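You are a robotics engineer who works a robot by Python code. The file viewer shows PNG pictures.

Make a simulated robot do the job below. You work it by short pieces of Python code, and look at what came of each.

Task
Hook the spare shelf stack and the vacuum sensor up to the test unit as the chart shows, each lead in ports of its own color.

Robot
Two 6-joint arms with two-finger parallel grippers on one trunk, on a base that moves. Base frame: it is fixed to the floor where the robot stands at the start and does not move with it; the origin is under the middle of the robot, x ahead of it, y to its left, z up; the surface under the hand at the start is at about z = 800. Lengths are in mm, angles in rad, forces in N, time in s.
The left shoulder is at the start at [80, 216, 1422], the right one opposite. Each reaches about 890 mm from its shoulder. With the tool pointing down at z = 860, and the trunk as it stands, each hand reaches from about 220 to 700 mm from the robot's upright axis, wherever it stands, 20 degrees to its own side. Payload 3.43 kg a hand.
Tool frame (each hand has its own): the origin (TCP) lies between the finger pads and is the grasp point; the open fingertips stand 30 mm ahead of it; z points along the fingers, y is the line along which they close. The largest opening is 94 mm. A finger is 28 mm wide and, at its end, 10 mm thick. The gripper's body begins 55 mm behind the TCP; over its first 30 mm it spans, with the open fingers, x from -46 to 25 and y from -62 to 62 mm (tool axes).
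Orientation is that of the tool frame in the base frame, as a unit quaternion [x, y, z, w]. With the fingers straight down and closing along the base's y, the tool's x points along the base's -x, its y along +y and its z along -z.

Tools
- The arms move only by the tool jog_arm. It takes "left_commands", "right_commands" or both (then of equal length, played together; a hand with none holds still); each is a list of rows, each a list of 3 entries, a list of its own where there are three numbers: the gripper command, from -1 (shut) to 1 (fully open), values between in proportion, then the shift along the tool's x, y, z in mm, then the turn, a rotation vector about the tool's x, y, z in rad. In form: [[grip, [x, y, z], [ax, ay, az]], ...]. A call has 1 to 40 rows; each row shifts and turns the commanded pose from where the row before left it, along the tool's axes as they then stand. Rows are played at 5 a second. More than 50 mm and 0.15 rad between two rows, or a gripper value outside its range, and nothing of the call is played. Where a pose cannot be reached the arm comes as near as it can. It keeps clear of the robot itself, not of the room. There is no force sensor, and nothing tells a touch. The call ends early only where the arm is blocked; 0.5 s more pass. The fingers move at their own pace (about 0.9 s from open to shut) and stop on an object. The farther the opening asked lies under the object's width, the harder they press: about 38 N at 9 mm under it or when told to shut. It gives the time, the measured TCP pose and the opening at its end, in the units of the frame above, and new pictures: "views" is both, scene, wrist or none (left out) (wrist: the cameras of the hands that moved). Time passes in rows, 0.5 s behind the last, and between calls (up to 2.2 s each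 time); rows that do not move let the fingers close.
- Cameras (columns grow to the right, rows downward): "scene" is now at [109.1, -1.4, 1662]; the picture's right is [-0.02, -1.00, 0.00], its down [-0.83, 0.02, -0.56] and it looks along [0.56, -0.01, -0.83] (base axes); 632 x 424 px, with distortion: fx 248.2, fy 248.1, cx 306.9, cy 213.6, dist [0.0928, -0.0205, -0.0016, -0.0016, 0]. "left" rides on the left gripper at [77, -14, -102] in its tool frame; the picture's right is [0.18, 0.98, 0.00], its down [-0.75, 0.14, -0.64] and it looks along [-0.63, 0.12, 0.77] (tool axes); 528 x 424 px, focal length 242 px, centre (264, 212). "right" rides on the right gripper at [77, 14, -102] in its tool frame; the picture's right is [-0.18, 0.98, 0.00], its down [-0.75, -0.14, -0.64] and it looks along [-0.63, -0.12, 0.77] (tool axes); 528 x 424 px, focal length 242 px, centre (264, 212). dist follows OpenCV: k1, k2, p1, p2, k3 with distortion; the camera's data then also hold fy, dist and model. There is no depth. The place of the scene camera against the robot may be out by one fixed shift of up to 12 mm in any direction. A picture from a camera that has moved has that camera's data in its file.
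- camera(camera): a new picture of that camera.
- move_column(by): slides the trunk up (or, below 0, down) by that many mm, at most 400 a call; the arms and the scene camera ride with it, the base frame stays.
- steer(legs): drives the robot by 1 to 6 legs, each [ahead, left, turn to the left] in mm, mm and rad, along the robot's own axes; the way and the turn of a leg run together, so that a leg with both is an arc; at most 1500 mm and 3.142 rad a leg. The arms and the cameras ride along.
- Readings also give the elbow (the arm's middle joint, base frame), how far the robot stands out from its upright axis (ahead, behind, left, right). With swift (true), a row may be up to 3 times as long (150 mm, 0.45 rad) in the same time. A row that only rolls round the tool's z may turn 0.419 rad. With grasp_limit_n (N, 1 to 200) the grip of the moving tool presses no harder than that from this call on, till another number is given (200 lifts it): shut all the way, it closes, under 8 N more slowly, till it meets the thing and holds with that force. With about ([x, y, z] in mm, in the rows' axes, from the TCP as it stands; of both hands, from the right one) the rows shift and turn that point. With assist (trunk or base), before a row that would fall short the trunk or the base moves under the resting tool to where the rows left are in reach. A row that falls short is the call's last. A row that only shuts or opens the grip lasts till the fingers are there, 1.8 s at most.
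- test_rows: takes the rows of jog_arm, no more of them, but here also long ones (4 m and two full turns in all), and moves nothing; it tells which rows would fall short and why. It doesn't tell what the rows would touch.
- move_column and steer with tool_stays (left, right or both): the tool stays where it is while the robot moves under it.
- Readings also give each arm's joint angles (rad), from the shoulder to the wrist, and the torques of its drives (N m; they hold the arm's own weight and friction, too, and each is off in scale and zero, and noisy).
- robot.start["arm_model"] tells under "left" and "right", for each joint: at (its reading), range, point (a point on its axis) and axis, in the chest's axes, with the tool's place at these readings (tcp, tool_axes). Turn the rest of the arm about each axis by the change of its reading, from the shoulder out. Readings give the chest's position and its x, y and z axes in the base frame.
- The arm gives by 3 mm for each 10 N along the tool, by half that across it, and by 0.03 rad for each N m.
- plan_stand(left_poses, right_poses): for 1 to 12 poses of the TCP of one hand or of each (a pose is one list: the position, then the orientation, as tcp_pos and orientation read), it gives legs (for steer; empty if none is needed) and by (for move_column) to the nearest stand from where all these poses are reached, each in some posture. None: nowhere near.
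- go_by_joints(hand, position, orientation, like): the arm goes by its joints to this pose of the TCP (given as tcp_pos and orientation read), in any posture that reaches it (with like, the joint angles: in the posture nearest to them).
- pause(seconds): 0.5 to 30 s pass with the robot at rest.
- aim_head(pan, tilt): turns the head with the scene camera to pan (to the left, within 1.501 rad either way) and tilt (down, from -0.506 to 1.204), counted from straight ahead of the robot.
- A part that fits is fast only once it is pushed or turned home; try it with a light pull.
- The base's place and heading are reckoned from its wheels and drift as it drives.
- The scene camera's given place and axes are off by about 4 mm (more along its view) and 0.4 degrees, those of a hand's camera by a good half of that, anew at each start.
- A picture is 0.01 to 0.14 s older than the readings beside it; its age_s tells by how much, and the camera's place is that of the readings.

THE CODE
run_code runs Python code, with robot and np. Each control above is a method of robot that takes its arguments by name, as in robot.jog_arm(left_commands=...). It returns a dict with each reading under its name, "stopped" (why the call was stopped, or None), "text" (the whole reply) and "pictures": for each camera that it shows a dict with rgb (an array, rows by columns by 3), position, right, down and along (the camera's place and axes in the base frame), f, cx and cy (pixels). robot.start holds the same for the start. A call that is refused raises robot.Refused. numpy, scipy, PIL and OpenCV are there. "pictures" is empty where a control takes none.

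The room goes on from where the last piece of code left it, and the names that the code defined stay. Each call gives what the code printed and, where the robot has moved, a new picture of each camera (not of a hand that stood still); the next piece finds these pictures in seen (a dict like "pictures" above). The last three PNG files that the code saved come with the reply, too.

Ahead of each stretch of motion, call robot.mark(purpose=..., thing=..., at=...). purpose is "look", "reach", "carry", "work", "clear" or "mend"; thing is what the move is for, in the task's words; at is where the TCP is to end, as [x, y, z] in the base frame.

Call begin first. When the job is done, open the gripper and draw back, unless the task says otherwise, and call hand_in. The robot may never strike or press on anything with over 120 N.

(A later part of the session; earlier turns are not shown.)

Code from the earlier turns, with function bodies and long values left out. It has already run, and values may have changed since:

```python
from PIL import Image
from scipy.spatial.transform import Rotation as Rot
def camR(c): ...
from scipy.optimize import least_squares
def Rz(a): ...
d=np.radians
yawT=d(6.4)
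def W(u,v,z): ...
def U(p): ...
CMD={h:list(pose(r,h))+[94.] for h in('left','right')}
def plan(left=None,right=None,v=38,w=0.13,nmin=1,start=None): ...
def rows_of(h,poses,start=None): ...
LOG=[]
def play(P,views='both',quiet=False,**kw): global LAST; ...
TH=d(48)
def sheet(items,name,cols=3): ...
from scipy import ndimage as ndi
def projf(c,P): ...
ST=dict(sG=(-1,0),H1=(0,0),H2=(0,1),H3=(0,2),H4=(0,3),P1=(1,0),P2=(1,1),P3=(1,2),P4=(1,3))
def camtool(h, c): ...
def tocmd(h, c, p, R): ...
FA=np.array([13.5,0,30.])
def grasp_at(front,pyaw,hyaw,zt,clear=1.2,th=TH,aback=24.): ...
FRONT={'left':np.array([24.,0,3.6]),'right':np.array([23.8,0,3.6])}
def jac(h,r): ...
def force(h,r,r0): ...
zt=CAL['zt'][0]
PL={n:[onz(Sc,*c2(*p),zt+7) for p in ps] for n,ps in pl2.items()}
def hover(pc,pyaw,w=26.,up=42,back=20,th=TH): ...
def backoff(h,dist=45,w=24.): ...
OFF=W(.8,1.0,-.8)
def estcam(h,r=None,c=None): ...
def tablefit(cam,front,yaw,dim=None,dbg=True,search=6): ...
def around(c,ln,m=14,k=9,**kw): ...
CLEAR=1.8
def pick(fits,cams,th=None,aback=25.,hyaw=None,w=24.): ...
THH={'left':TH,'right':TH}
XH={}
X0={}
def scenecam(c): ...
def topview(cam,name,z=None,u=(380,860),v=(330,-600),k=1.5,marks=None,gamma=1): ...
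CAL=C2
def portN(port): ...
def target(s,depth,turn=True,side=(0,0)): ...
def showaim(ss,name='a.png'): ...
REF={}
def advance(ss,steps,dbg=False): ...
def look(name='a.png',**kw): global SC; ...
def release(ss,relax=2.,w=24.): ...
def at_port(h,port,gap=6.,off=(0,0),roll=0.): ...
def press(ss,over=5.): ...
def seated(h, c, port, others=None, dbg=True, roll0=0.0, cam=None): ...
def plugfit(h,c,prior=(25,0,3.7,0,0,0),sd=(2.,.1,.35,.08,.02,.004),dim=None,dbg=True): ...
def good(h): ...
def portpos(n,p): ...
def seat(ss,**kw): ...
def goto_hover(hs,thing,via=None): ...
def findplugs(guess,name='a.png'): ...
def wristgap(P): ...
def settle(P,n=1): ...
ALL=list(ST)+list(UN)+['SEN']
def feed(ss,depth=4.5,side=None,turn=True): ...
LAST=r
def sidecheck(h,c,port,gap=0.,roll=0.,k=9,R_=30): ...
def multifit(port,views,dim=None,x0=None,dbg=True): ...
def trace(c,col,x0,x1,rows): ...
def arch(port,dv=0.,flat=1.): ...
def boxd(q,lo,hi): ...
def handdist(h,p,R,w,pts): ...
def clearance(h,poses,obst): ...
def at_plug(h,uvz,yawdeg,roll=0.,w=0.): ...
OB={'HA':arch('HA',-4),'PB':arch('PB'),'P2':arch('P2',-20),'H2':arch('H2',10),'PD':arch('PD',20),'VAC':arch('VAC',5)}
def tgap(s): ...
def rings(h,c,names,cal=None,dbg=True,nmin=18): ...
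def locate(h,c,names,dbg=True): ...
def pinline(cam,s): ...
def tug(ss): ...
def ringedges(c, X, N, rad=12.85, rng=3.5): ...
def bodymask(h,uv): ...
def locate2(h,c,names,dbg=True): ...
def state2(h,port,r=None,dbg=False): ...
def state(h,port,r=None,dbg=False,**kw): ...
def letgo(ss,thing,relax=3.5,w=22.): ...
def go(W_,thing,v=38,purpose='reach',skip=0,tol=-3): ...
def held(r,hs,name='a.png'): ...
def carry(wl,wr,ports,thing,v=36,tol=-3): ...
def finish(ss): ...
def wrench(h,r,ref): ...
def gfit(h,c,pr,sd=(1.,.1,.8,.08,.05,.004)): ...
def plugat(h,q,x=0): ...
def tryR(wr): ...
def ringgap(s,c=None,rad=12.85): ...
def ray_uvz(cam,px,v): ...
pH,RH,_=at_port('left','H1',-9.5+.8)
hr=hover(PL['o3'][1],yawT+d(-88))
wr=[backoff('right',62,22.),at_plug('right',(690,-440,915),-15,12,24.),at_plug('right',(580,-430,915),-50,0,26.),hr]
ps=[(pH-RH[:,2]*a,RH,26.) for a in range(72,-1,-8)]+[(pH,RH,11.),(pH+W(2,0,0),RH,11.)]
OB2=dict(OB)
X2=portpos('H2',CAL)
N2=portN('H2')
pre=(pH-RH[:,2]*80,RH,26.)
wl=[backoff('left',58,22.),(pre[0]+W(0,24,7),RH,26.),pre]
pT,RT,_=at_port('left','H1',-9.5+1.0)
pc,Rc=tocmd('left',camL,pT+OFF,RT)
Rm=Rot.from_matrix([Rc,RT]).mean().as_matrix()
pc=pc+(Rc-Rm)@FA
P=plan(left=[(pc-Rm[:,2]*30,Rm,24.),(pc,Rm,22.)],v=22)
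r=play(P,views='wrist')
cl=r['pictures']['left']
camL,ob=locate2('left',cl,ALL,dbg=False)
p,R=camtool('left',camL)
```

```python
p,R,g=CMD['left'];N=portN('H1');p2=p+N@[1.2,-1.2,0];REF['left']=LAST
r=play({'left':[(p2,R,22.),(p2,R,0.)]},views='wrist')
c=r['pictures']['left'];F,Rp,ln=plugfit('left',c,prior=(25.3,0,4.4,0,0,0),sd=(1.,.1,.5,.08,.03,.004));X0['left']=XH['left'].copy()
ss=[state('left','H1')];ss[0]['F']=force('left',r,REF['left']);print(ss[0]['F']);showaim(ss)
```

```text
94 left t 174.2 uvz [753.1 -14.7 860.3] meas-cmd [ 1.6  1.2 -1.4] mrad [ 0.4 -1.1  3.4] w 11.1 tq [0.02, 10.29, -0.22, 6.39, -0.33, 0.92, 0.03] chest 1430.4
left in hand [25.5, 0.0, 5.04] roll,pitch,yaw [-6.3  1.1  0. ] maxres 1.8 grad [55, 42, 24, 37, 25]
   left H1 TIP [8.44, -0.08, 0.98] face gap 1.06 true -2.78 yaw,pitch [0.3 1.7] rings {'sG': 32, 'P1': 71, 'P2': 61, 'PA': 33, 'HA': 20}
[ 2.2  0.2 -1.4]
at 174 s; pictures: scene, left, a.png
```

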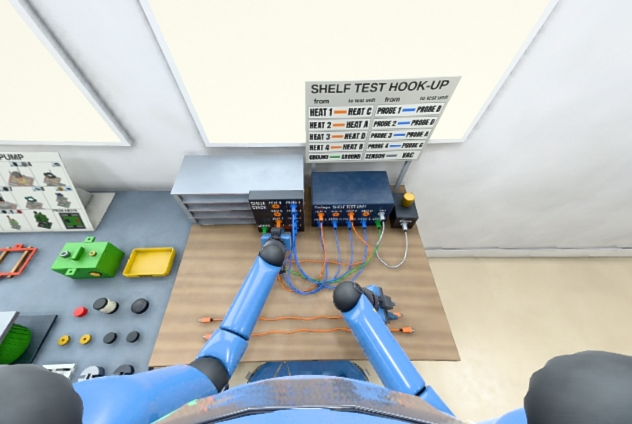

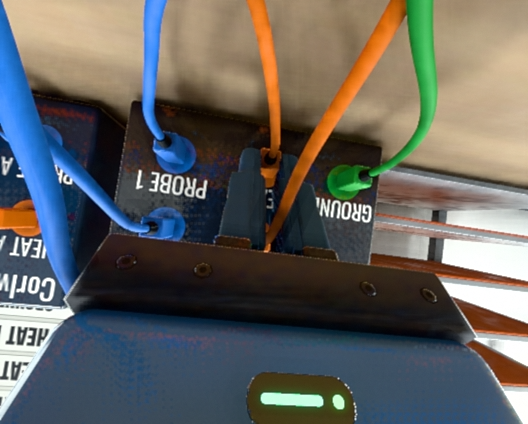

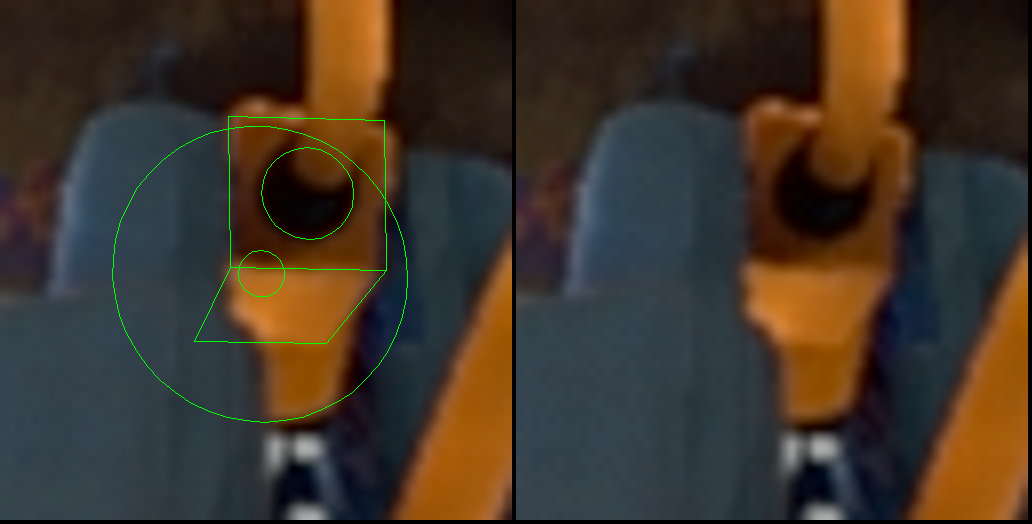

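```python
robot.mark(purpose='work',thing='orange lead at HEAT 1',at=(CMD['left'][0]+N[:,0]*1.5).round().tolist())
def handu(s): return round(float(s['N'][:,0]@(s['p']-s['X'])),2)
print(handu(ss[0]))
ss=advance(ss,[3,5.5,7]);print(handu(ss[0]),XH['left'])
g1=ss[0]['gap'];ss=tug(ss);print(handu(ss[0]),round(ss[0]['gap']-g1,2));showaim(ss)
```

```text
-39.9
   left H1 TIP [9.68, -0.2, 1.09] face gap -0.19 true -4.57 yaw,pitch [0.2 1.5] rings {'sG': 30, 'P1': 74, 'P2': 61, 'PA': 32, 'HA': 20}
      force [14.1 -0.2 -4.6] meas-cmd [-5.2  0.8 -0.2]
-38.51 [25.5  0.   5.3 -0.2  0.   0. ]
   left H1 TIP [9.02, -0.09, 1.01] face gap 0.47 true -3.45 yaw,pitch [0.4 1.6] rings {'sG': 39, 'P1': 73, 'P2': 61, 'PA': 35, 'HA': 20}
      force [ 1.7 -2.6 -2.4] meas-cmd [ 3.5  0.7 -0.6]
-39.3 0.66
at 176 s; pictures: scene, a.png
```

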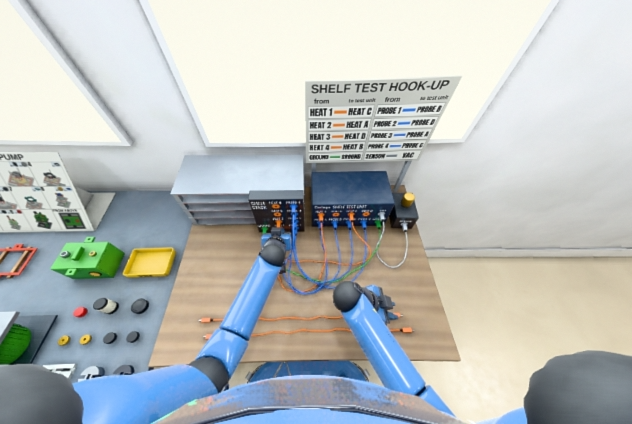

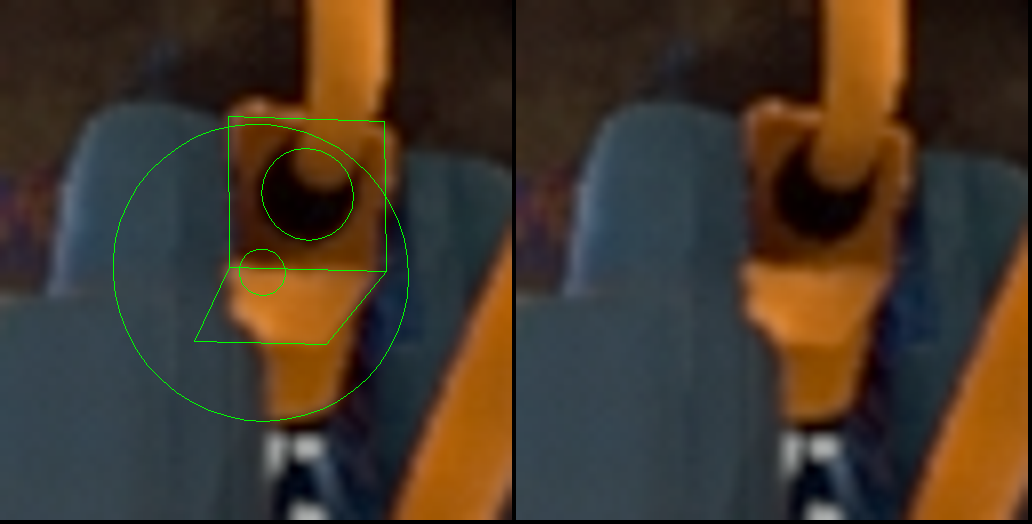

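```python
def relmove(h,port,ca,cb,dbg=False):
    # fine motion of the fingertip point between two pictures, from the flat panel's texture
    camA=locate2(h,ca,[n for n in ALL if n!=port],dbg=False)[0];N=portN(port);X=portpos(port,CAL)
    A=ndi.gaussian_filter(ca['rgb'].astype(float).mean(2),.8);B=ndi.gaussian_filter(cb['rgb'].astype(float).mean(2),.8)
    col=ndi.gaussian_filter(ca['rgb'].astype(float),(.8,.8,0));white=(col.min(2)>120)&(col.max(2)-col.min(2)<45)
    m=ndi.binary_dilation(white,iterations=2);m[228:]=False;m[:,:4]=False;m[:,-4:]=False;m[:4]=False
    sat=ndi.binary_dilation((col.max(2)-col.min(2)>70),iterations=2);m&=~sat
    yy,xx=np.nonzero(m);dv=np.c_[(xx-camA['cx'])/camA['f'],(yy-camA['cy'])/camA['f'],np.ones(len(xx))]@camR(camA).T
    t=((X+N[:,0]*1.-camA['position'])@N[:,0])/(dv@N[:,0]);Pw=camA['position']+dv*t[:,None];q=(Pw-X)@N;uvz=np.array([U(p) for p in Pw])
    ok=(t>0)&(uvz[:,2]>822)&(((uvz[:,1]<72)&(uvz[:,1]>-100)) if port in ST else ((uvz[:,1]<-140)&(uvz[:,1]>-420)))
    Pw=Pw[ok];a=A[yy[ok],xx[ok]];p,R=camtool(h,camA);An=p+R@FA
    def res(x):
        dR=Rot.from_rotvec(x[3:6]/100).as_matrix();c=dict(camA);c['position']=An+N@x[:3]+dR@(camA['position']-An)
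        for k in('right','down','along'): c[k]=dR@camA[k]
        u_=projf(c,Pw);return np.r_[(ndi.map_coordinates(B,[u_[:,1],u_[:,0]],order=3,mode='nearest')*(1+x[6]/10)+x[7]-a)/4,x[3:6]/1.]
    s=least_squares(res,np.zeros(8),loss='soft_l1',diff_step=None,x_scale=1.)
    if dbg: Image.fromarray((m*255).astype(np.uint8)).save('m.png')
    return np.round(s.x[:6],2).tolist(),len(a),round(float(np.median(np.abs(s.fun))),2)
pic=lambda i,h='left':LOG[i][0]['pictures'][h]
print('H1 grip->press',relmove('left','H1',pic(94),pic(95),True));print('H1 press->tug',relmove('left','H1',pic(95),pic(96)));print('H1 grip->tug',relmove('left','H1',pic(94),pic(96)))
print('sG',relmove('left','sG',pic(89),pic(90)));print('H1 first',relmove('left','H1',pic(13),pic(14)),relmove('left','H1',pic(13),pic(15)));print('H2',relmove('left','H2',pic(38),pic(39)));print('P1',relmove('left','P1',pic(45),pic(46)))
```

```text
H1 grip->press ([0.38, 0.07, 0.31, -0.08, 1.06, -0.11], 2573, 0.84)
H1 press->tug ([-0.05, -0.08, -0.17, 0.17, -0.46, 0.22], 2574, 0.48)
H1 grip->tug ([0.33, -0.0, 0.15, 0.09, 0.56, 0.12], 2573, 0.67)
sG ([0.12, -0.03, -0.56, -0.02, -1.38, 0.08], 2656, 0.28)
H1 first ([-0.03, 0.05, -0.38, 0.05, -1.21, -0.1], 2610, 0.64) ([-0.06, -0.07, -0.63, 0.18, -2.03, 0.27], 2610, 0.81)
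H2 ([0.12, 0.01, -0.23, 0.0, -0.79, -0.03], 4803, 0.46)
P1 ([0.17, -0.02, -0.17, 0.09, -0.47, 0.19], 2014, 0.62)
at 176 s; pictures: m.png
```

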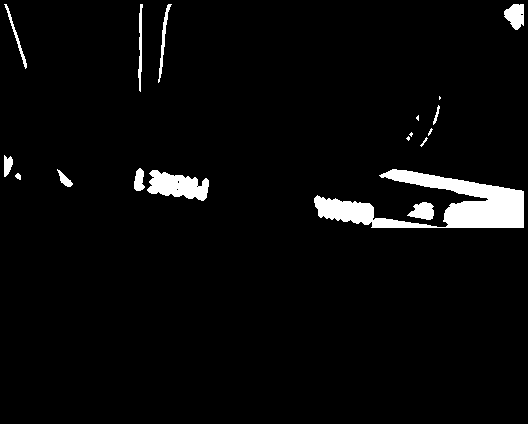

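```python
letgo(ss,'orange lead at HEAT 1',relax=2.6,w=22)
cH1=LAST['pictures']['left']
b=backoff('left',82,24.);THH['left']=TH;FRONT['left']=np.array([25.5,0,3.6])
hl=hover(PL['o3'][0],yawT+d(88))
wl=[backoff('left',45,23.),b,at_plug('left',(650,60,925),25,0,26.),at_plug('left',(550,160,905),65,0,26.),hl]
P=plan(left=wl,v=38);print(len(P['left']),robot.test_rows(left_commands=rows_of('left',P['left']))['text'])
for q in P['left'][:9]: print(U(q[0]+q[1]@FA).round(),{k:x[:2] for k,x in clearance('left',[q],OB).items() if x[0]<25})
```

```text
H1 seated gap 0.74 roll 3.1 side [-0.1  0. ] maxres 3.9
16 every row is in reach
[755. -16. 842.] {'P2': (24, 'fin-1'), 'H2': (4, 'fin1'), 'P3': (3, 'body'), 'P4': (7, 'body')}
[733. -16. 861.] {'H2': (6, 'fin1'), 'P3': (18, 'body'), 'P4': (7, 'body')}
[704. -12. 884.] {'H2': (19, 'tip-1'), 'P4': (20, 'body')}
[678.   7. 898.] {}
[656.  25. 908.] {}
[636.  43. 914.] {}
[618.  60. 916.] {}
[601.  76. 915.] {}
[585.  92. 912.] {}
at 177 s; pictures: scene, left, rel.png
```

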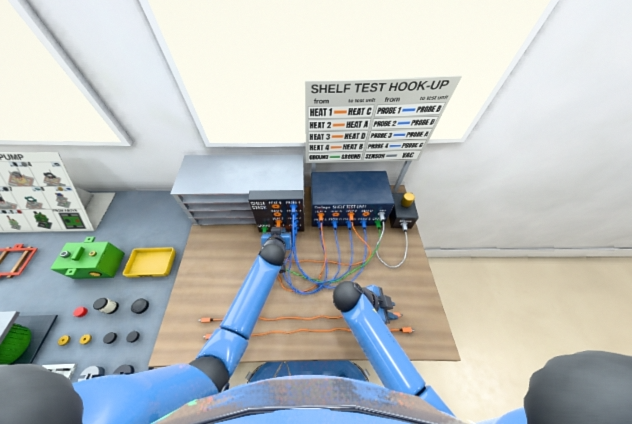

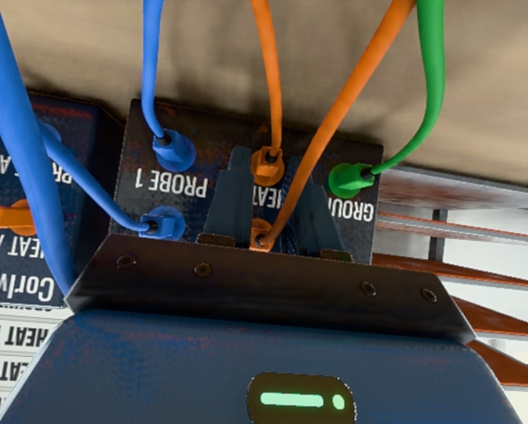

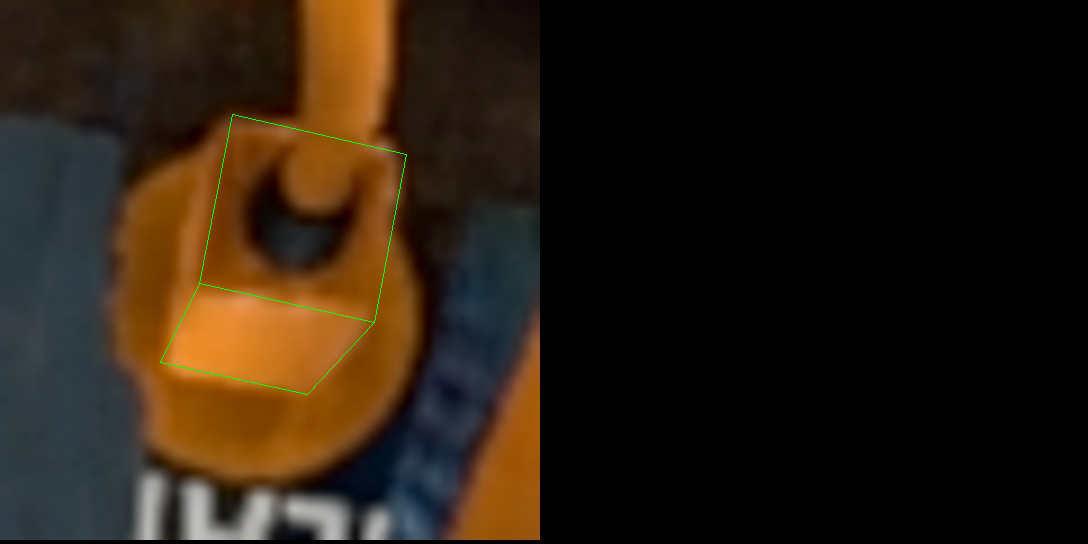

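```python
wl=[backoff('left',50,23.),backoff('left',92,24.),at_plug('left',(645,60,928),25,0,26.),at_plug('left',(550,160,905),65,0,26.),hl]
r=go(dict(left=wl),'third orange lead')
fits,cams=findplugs({'left':(PL['o3'][0],yawT+d(88)),'right':(PL['o3'][1],yawT+d(-88))})
look('b.png',u=(380,860),v=(330,-600),k=1.3)
```

```text
16 every row is in reach wrist gap 
{'left': {'P2': (24, 'fin-1', 0), 'H2': (4, 'fin1', 0), 'P3': (3, 'body', 0), 'P4': (7, 'body', 1)}}
98 left t 180.2 uvz [476.7 162.1 873.3] meas-cmd [ 1.2 -0.3 -2. ] mrad [-2.4 -2.1  4.1] w 25.7 tq [-0.15, 1.93, -0.16, 5.69, -0.77, -0.05, 0.02] chest 1430.0
plug front [477.9 217.  806.3] yaw 89.7 res [-0.7 -0.9  2.7 -0.5  0.4 -1.1 -1.6  1.7  1.1 -2.6 -0.6  2.2 -0.  -0.5]
plug front [ 484.5 -407.2  806.3] yaw -88.8 res [-0.5 -0.8  1.2  0.   0.3 -0.7 -1.   0.5 -1.1  1.6 -0.5  1.   0.4 -1. ]
at 180 s; pictures: scene, left, a.png, b.png
```

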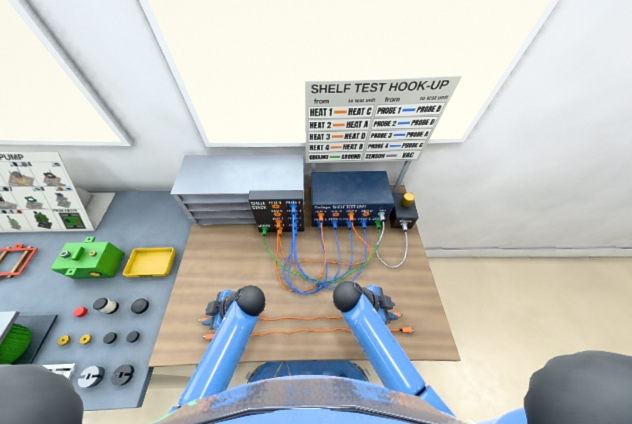

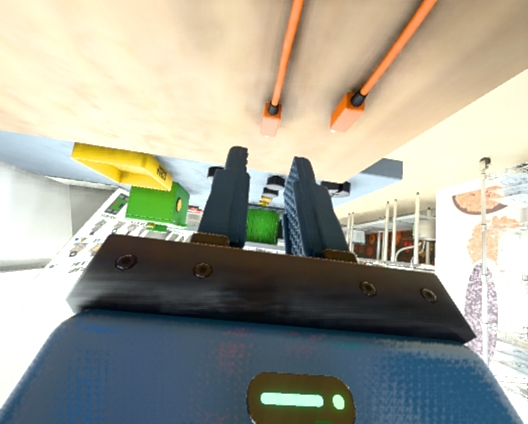

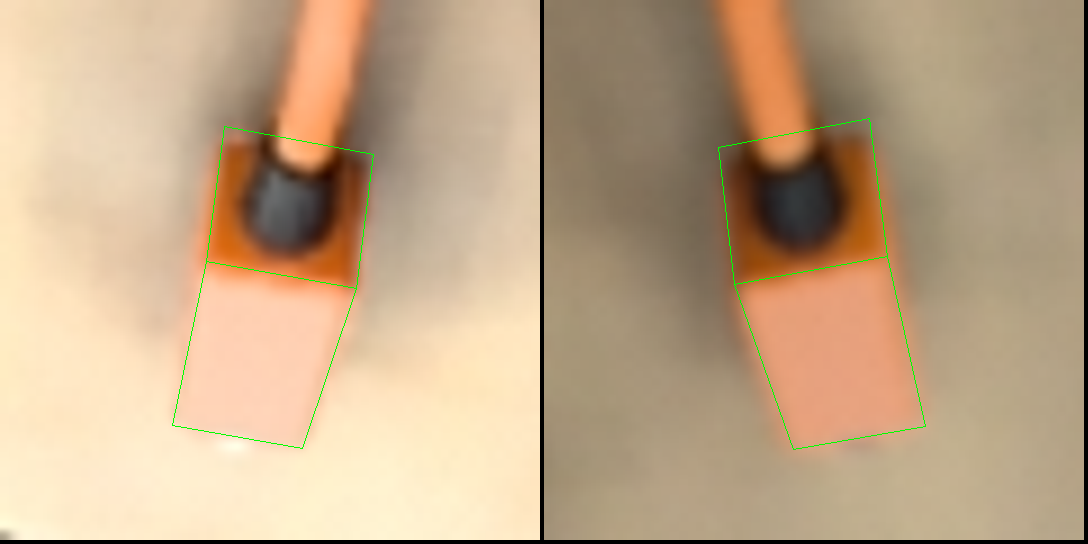

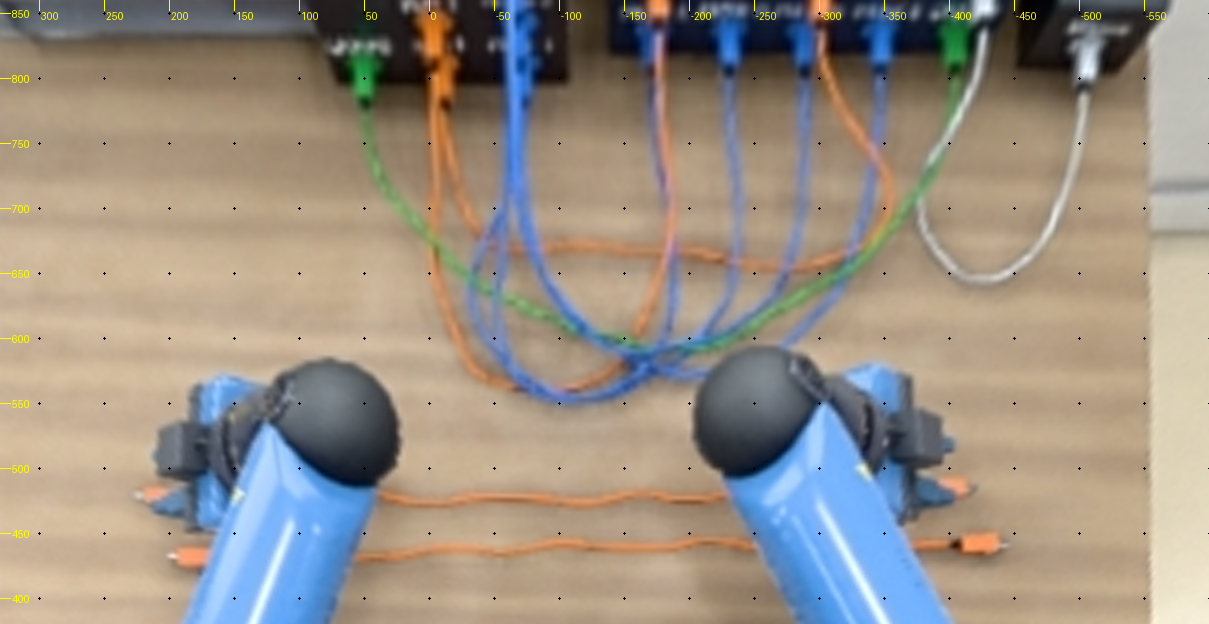

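```python
def pick(fits,cams,th=None,aback=25.,hyaw=None,w=24.,thing='lead'):
    W_={}
    for h,f in fits.items():
        t_=(th or {}).get(h,TH);hy=(hyaw or {}).get(h,f[1])
        p,R=grasp_at(f[0],f[1],hy,zt,clear=CLEAR,th=t_,aback=aback);p,R=tocmd(h,cams[h],p,R)
        W_[h]=[(p+Rz(hy)@[-3,0,14],R,w),(p,R,w)];THH[h]=t_
    P=plan(v=18,**W_)
    for h in P: p,R,g=P[h][-1];P[h]+=[(p,R,g),(p,R,g),(p,R,0.)]
    robot.mark(purpose='reach',thing=thing,at=list(P.values())[0][-1][0].round().tolist())
    return play(P,views='wrist')
r=pick(fits,cams,aback=24.5,thing='third orange lead'); held(r,['left','right']); print(good('left'),good('right'))
```

```text
99 left t 182.2 uvz [477.  180.5 834.3] meas-cmd [ 0.3 -1.1 -0.4] mrad [-0.1 -1.4  1.5] w 10.6 tq [-0.31, 2.77, -0.21, 4.86, -0.73, -0.01, 0.07] chest 1430.0
99 right t 182.2 uvz [ 484.3 -373.   835.1] meas-cmd [1.3 0.1 1. ] mrad [-1.1  3.8 -0.4] w 11.0 tq [-0.11, 4.15, 0.17, 5.44, -0.62, -0.34, -0.06] chest 1430.0
left in hand [25.1, 0.01, 3.64] roll,pitch,yaw [ 1.3 -0.1  0. ] maxres 1.1 grad [97, 95, 86, 47, 18]
right in hand [26.21, 0.06, 3.06] roll,pitch,yaw [ 0.4 -0.7 -0.1] maxres 1.1 grad [36, 35, 48, 28, 16]
True True
at 182 s; pictures: scene, right, left, a.png
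```

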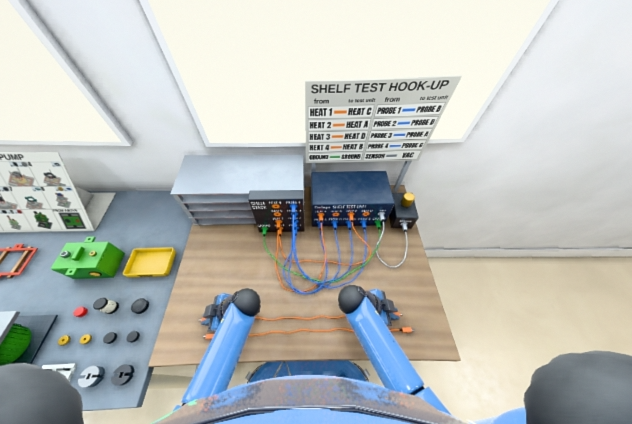

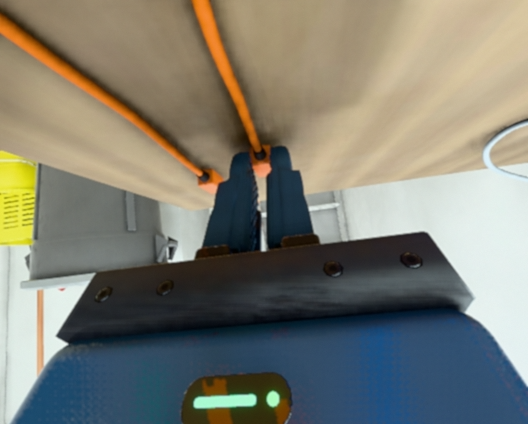

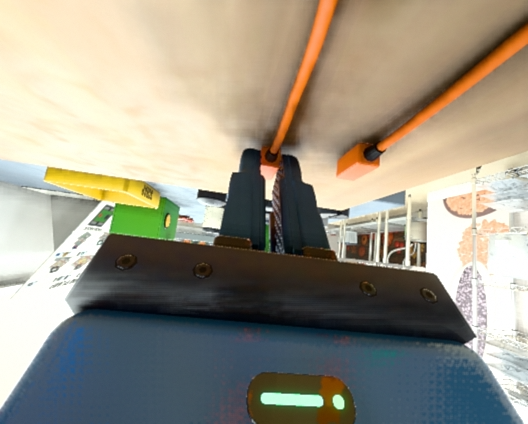

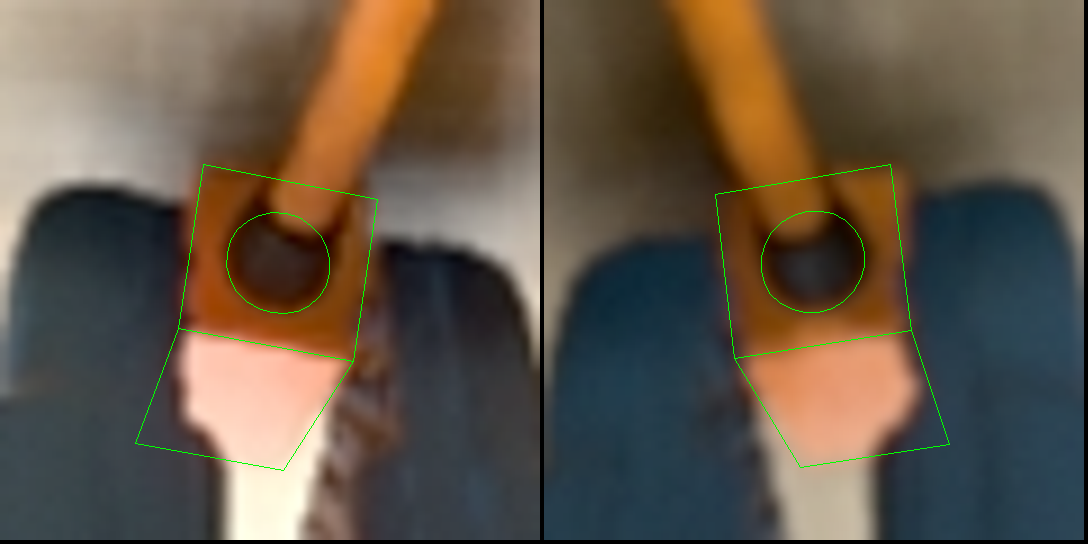

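```python
OB['VAC2']=arch('VAC',45,flat=.85);OB['HC2']=arch('HC',-130,flat=.85)
wl=[at_plug('left',(500,198,872),76),at_plug('left',(595,110,945),35),at_plug('left',(685,15,955),6),at_port('left','H3',36,(2,8)),at_port('left','H3')]
wr=[at_plug('right',(506,-398,872),-76),at_plug('right',(600,-375,925),-35),at_plug('right',(700,-345,922),-6),at_port('right','HD',36,(0,9)),at_port('right','HD')]
ss=carry(wl,wr,dict(left='H3',right='HD'),'orange lead HEAT 3 to HEAT D')
```

```text
17 every row is in reach wrist gap 256
{'left': {'P4': (24, 'body', 15)}, 'right': {}}
100 left t 186.0 uvz [743.3 -12.9 960.6] meas-cmd [2.3 1.8 0.7] mrad [-3.5  2.1  5.4] w 10.6 tq [-0.18, 10.1, -0.16, 6.84, -0.38, 0.92, 0.08] chest 1430.0
100 right t 186.0 uvz [ 765.2 -336.5  919.3] meas-cmd [ 1.3  2.  -0.9] mrad [2.2 2.6 3.1] w 11.0 tq [-0.1, 12.89, 0.06, 7.32, -0.03, 1.05, -0.03] chest 1430.0
   left H3 TIP [-4.7, 1.01, 0.3] face gap 14.2 true 14.23 yaw,pitch [0.3 0.2] rings {'sG': 82, 'H1': 60, 'H2': 54, 'P1': 84, 'P2': 83, 'P3': 69, 'P4': 53, 'PA': 46, 'PB': 40, 'HA': 50}
   right HD TIP [-6.38, 0.81, -0.11] face gap 15.88 true 15.59 yaw,pitch [0.1 0.1] rings {'PA': 51, 'PB': 52, 'PC': 68, 'PD': 64, 'uG': 27, 'HA': 71, 'HB': 111, 'HC': 44}
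at 186 s; pictures: scene, right, left, b.png
```

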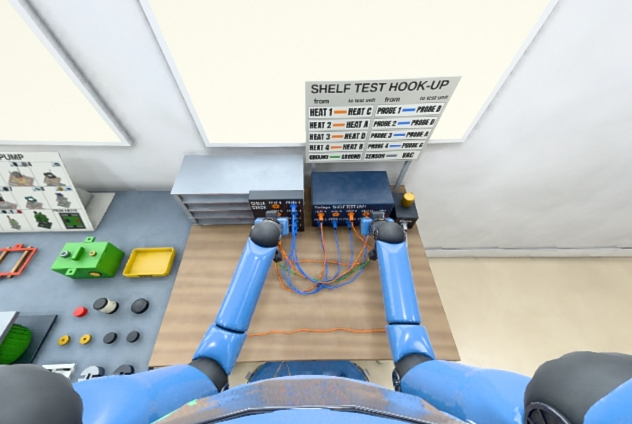

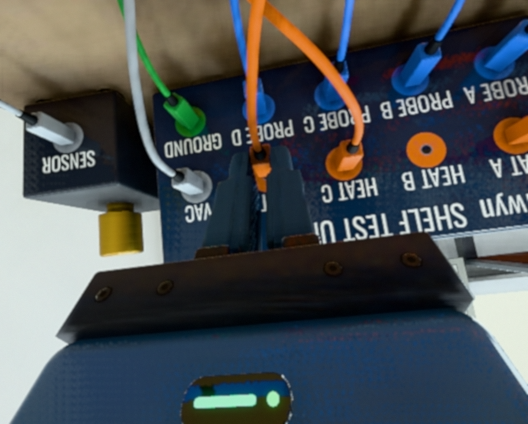

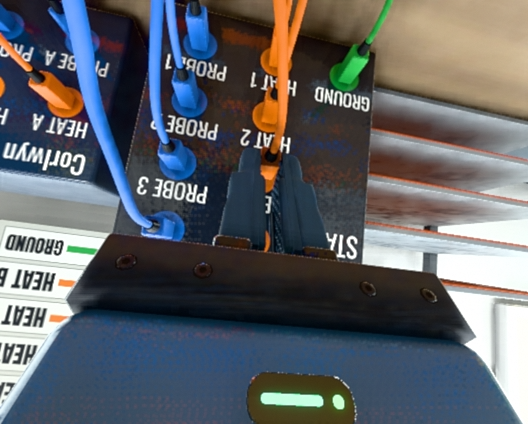

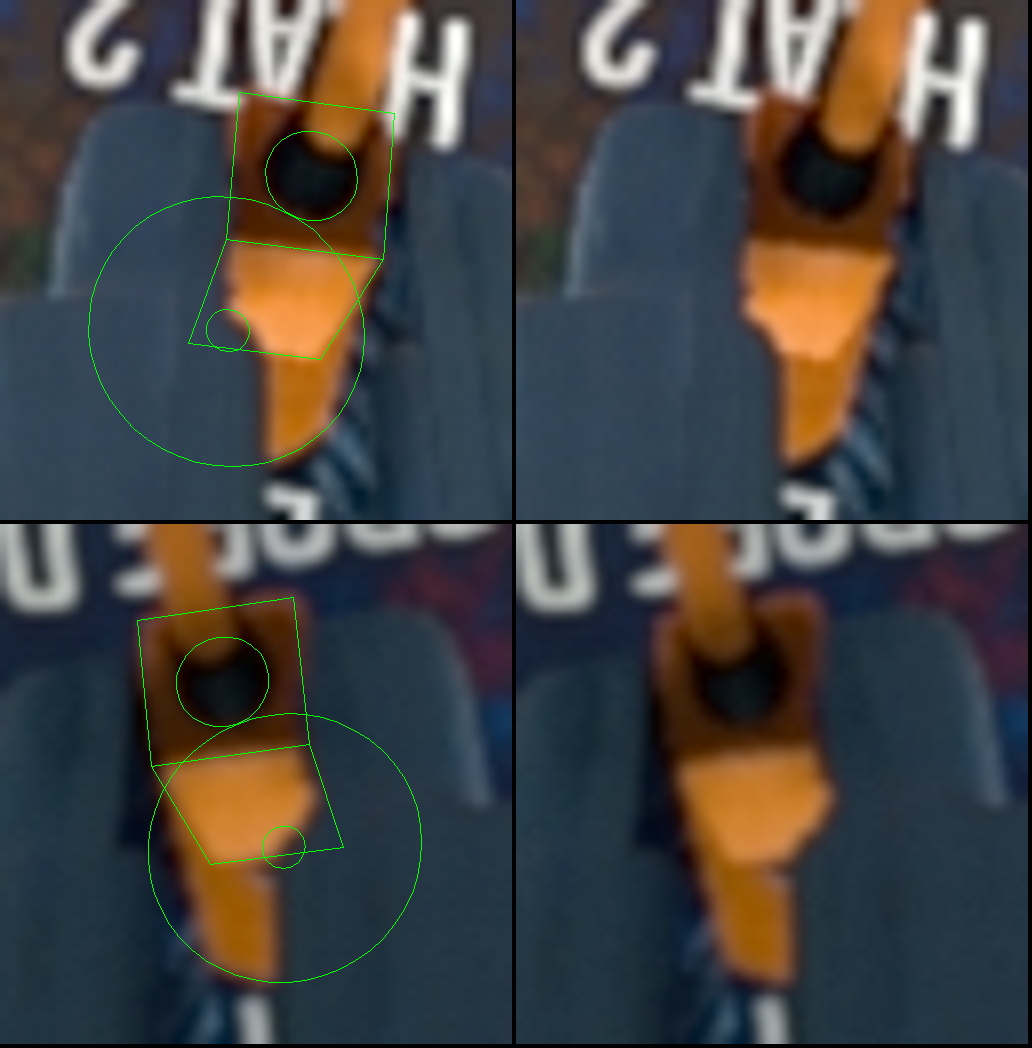

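```python
VH3=[LAST['pictures']['left'],LAST['pictures']['right']]
robot.mark(purpose='work',thing='orange lead HEAT 3 to HEAT D',at=target(ss[0],9.5)[0].round().tolist())
ss=seat(ss,depth=4)
```

```text
left H3 TIP [1.7, 0.13, 0.13] face gap 7.8 true 7.56 yaw,pitch [0.1 0.3] rings {'sG': 80, 'H1': 57, 'H2': 73, 'P1': 79, 'P2': 80, 'P3': 64, 'P4': 52, 'PA': 32, 'PB': 39, 'HA': 37}
      force [ 5.  -3.2 -1.5]
   right HD TIP [1.28, 0.06, 0.65] face gap 8.22 true 6.34 yaw,pitch [-0.1 -0.2] rings {'PA': 43, 'PB': 51, 'PC': 58, 'PD': 74, 'uG': 60, 'HA': 49, 'HB': 111, 'HC': 52}
      force [ 9.1  2.2 -3.4]
NOT ENTERED
at 187 s; pictures: scene, right, left, a.png
```

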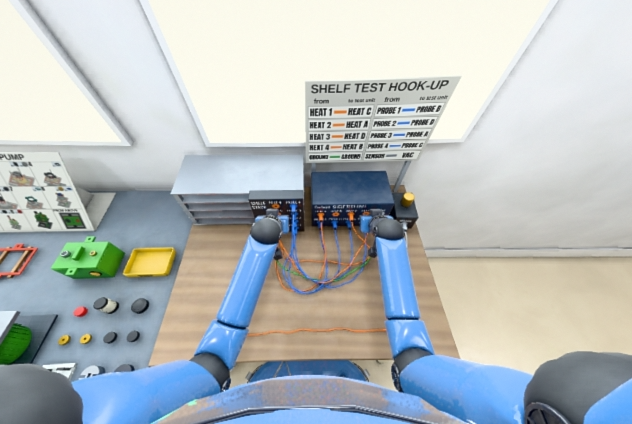

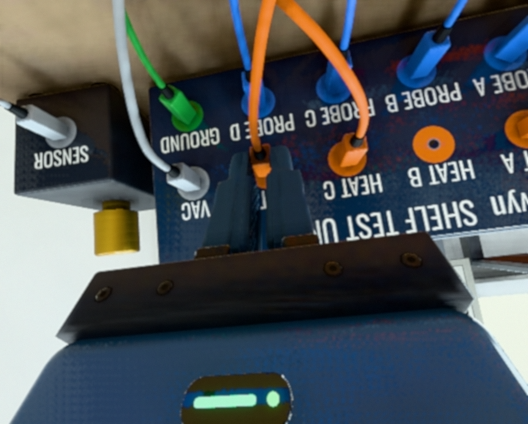

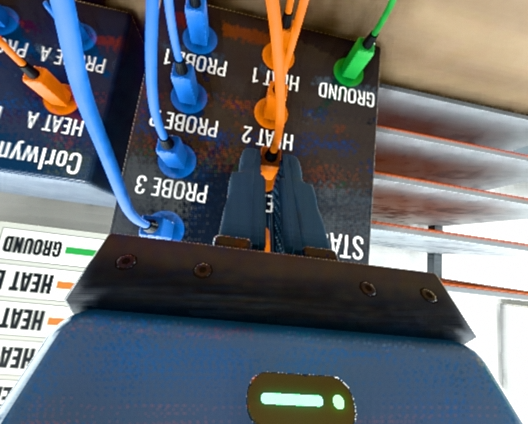

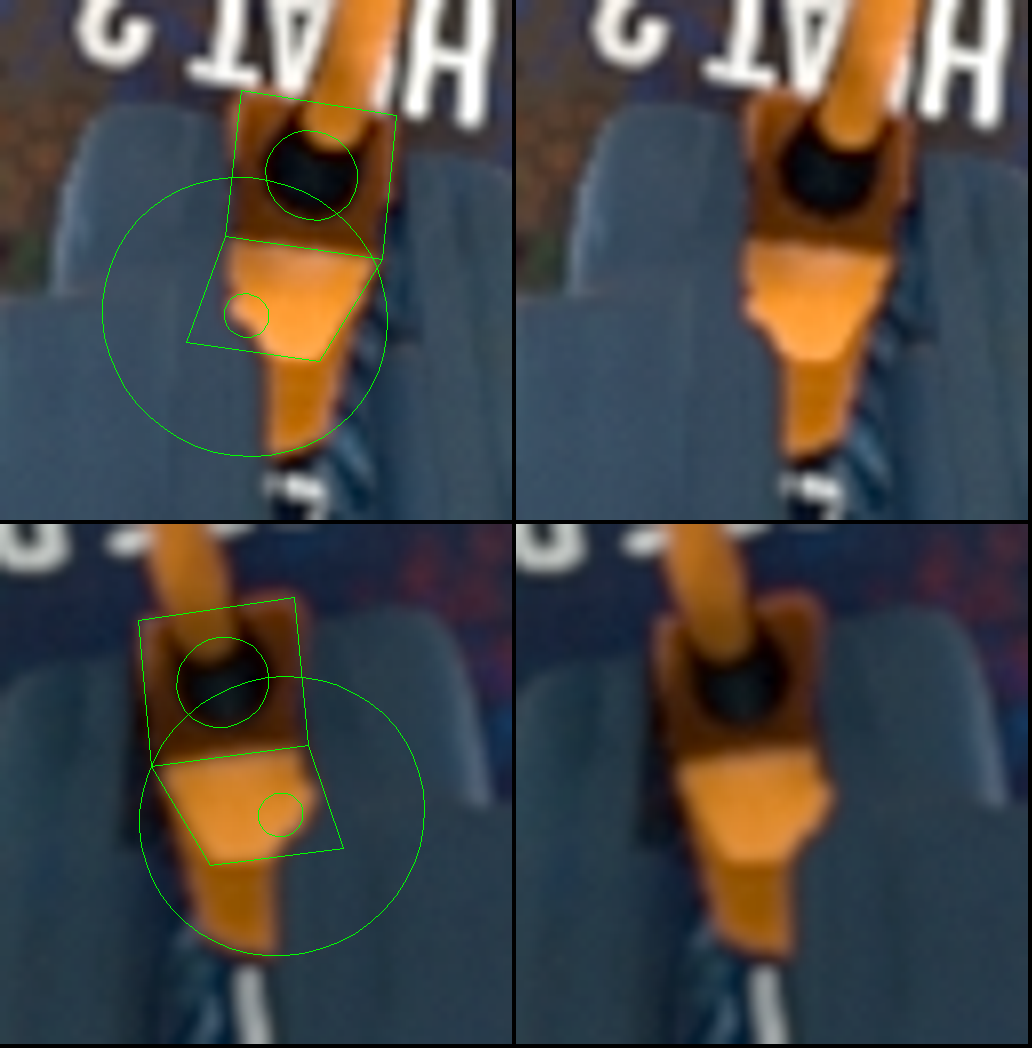

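```python
ss=finish(ss)
if len(LOG)>103:
    print(relmove('left','H3',pic(len(LOG)-2),pic(len(LOG)-1)),relmove('right','HD',pic(len(LOG)-2,'right'),pic(len(LOG)-1,'right')))
```

```text
left H3 TIP [9.2, 0.15, 0.12] face gap 0.3 true 0.09 yaw,pitch [-0.  -0.3] rings {'sG': 74, 'H1': 59, 'H2': 79, 'P1': 83, 'P2': 81, 'P3': 84, 'P4': 52, 'PA': 32, 'PB': 23, 'HA': 41}
      force [13.  -2.5 -0.9] meas-cmd [-5.2  0.9  1. ]
   right HD TIP [8.01, -0.0, 0.46] face gap 1.49 true 0.23 yaw,pitch [ 0.  -0.7] rings {'PA': 40, 'PB': 59, 'PC': 63, 'PD': 75, 'uG': 69, 'HA': 30, 'HB': 111, 'HC': 62}
      force [23.2 -0.1 -5.8] meas-cmd [-9.2  0.8  0.1]
   left H3 TIP [9.17, 0.18, 0.14] face gap 0.33 true 0.08 yaw,pitch [-0.1  0.4] rings {'sG': 81, 'H1': 57, 'H2': 78, 'P1': 82, 'P2': 81, 'P3': 79, 'P4': 53, 'PA': 35, 'PB': 18, 'HA': 36}
      force [ 0.9 -1.6 -2.5] meas-cmd [4.7 0.9 0.1]
   right HD TIP [7.49, 0.01, 0.62] face gap 2.01 true 0.22 yaw,pitch [-0.1  0.4] rings {'PA': 42, 'PB': 51, 'PC': 62, 'PD': 74, 'uG': 67, 'HA': 30, 'HB': 110, 'HC': 53}
      force [-9.6  1.8  3.2] meas-cmd [6.1 0.1 0. ]
HOLDS
([-0.01, 0.02, -0.43, -0.05, -1.35, -0.11], 5755, 0.49) ([-0.41, 0.03, -0.66, 0.19, -1.97, -0.11], 12474, 0.47)
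at 189 s; pictures: scene, right, left, a.png
```

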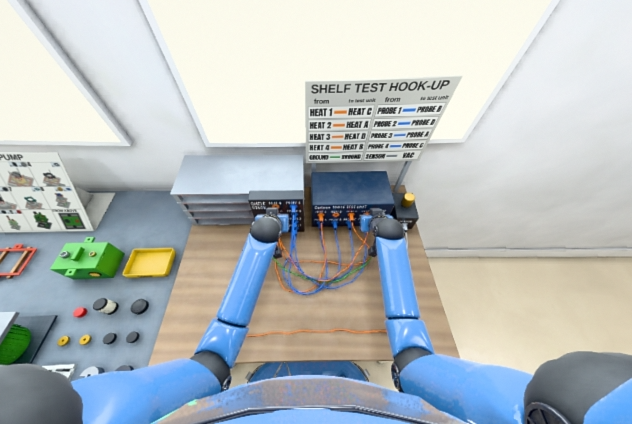

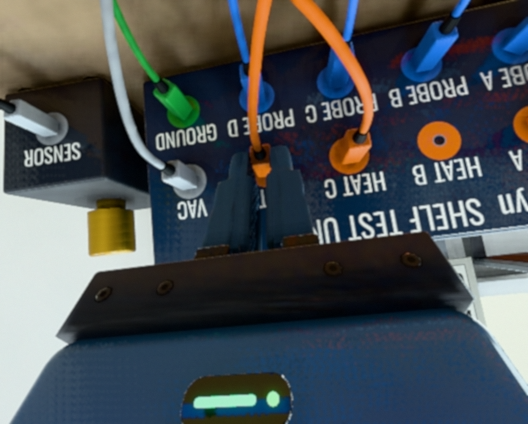

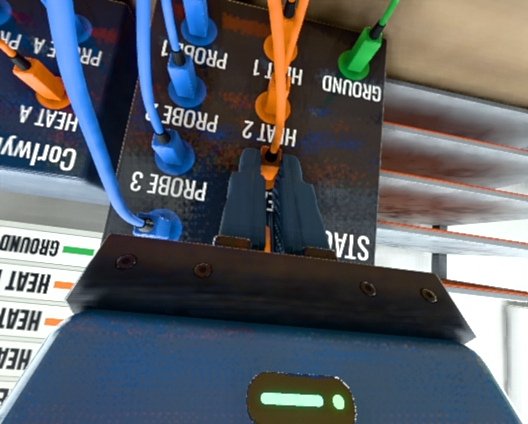

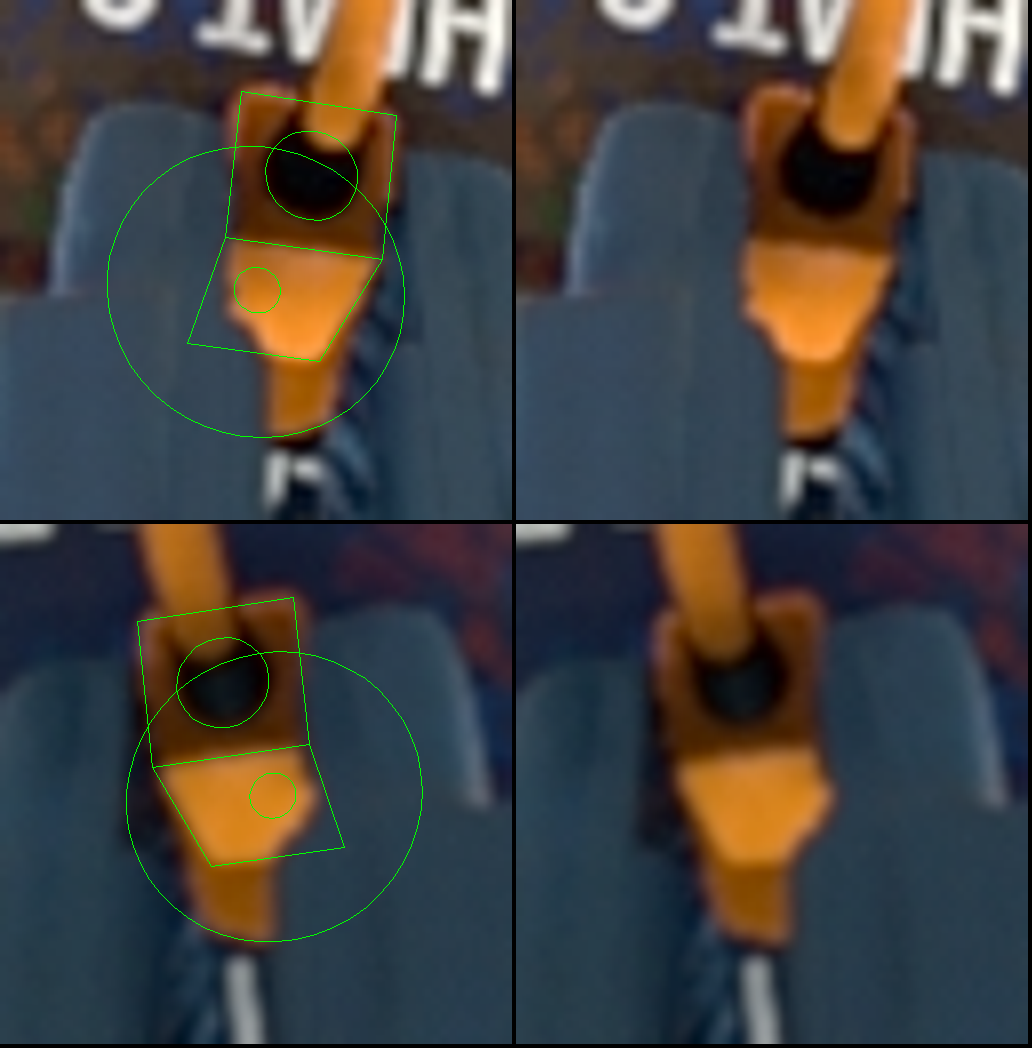

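```python
i0=len(LOG)-2
ss=advance(ss,{'left':[3,5,5],'right':[6,11.5,13]})
print(relmove('right','HD',pic(i0,'right'),pic(len(LOG)-1,'right')))
letgo(ss,'orange lead HEAT 3 to HEAT D',relax={'left':-1.,'right':-6.},w=22)
cl=LAST['pictures']['left'];cr=LAST['pictures']['right']
sheet([sidecheck('right',cr,'uG',roll=d(36)),sidecheck('right',cr,'VAC'),sidecheck('right',cr,'SEN'),sidecheck('right',cr,'HC'),sidecheck('left',cl,'sG'),sidecheck('left',cl,'HA')],'a.png',3)
```

```text
left H3 TIP [9.07, 0.17, 0.08] face gap 0.43 true 0.34 yaw,pitch [-0.   0.3] rings {'sG': 79, 'H1': 57, 'H2': 78, 'P1': 85, 'P2': 82, 'P3': 79, 'P4': 53, 'PA': 32, 'PB': 18, 'HA': 34}
      force [ 0.5 -2.5  1.2] meas-cmd [-0.3  0.8  0.2]
   right HD TIP [8.0, -0.03, 0.47] face gap 1.49 true 0.21 yaw,pitch [ 0.1 -0.5] rings {'PA': 41, 'PB': 64, 'PC': 63, 'PD': 76, 'uG': 69, 'HA': 29, 'HB': 111, 'HC': 61}
      force [21.   0.2 -7.7] meas-cmd [-6.7  1.   0.3]
([0.04, -0.07, -0.13, 0.09, -0.28, 0.09], 12474, 0.18)
H3 seated gap 0.39 roll 2.6 side [-0.1  0. ] maxres 3.3
HD seated gap -0.29 roll -1.2 side [0.1 0. ] maxres 1.5
at 191 s; pictures: scene, right, left, rel.png, a.png
```

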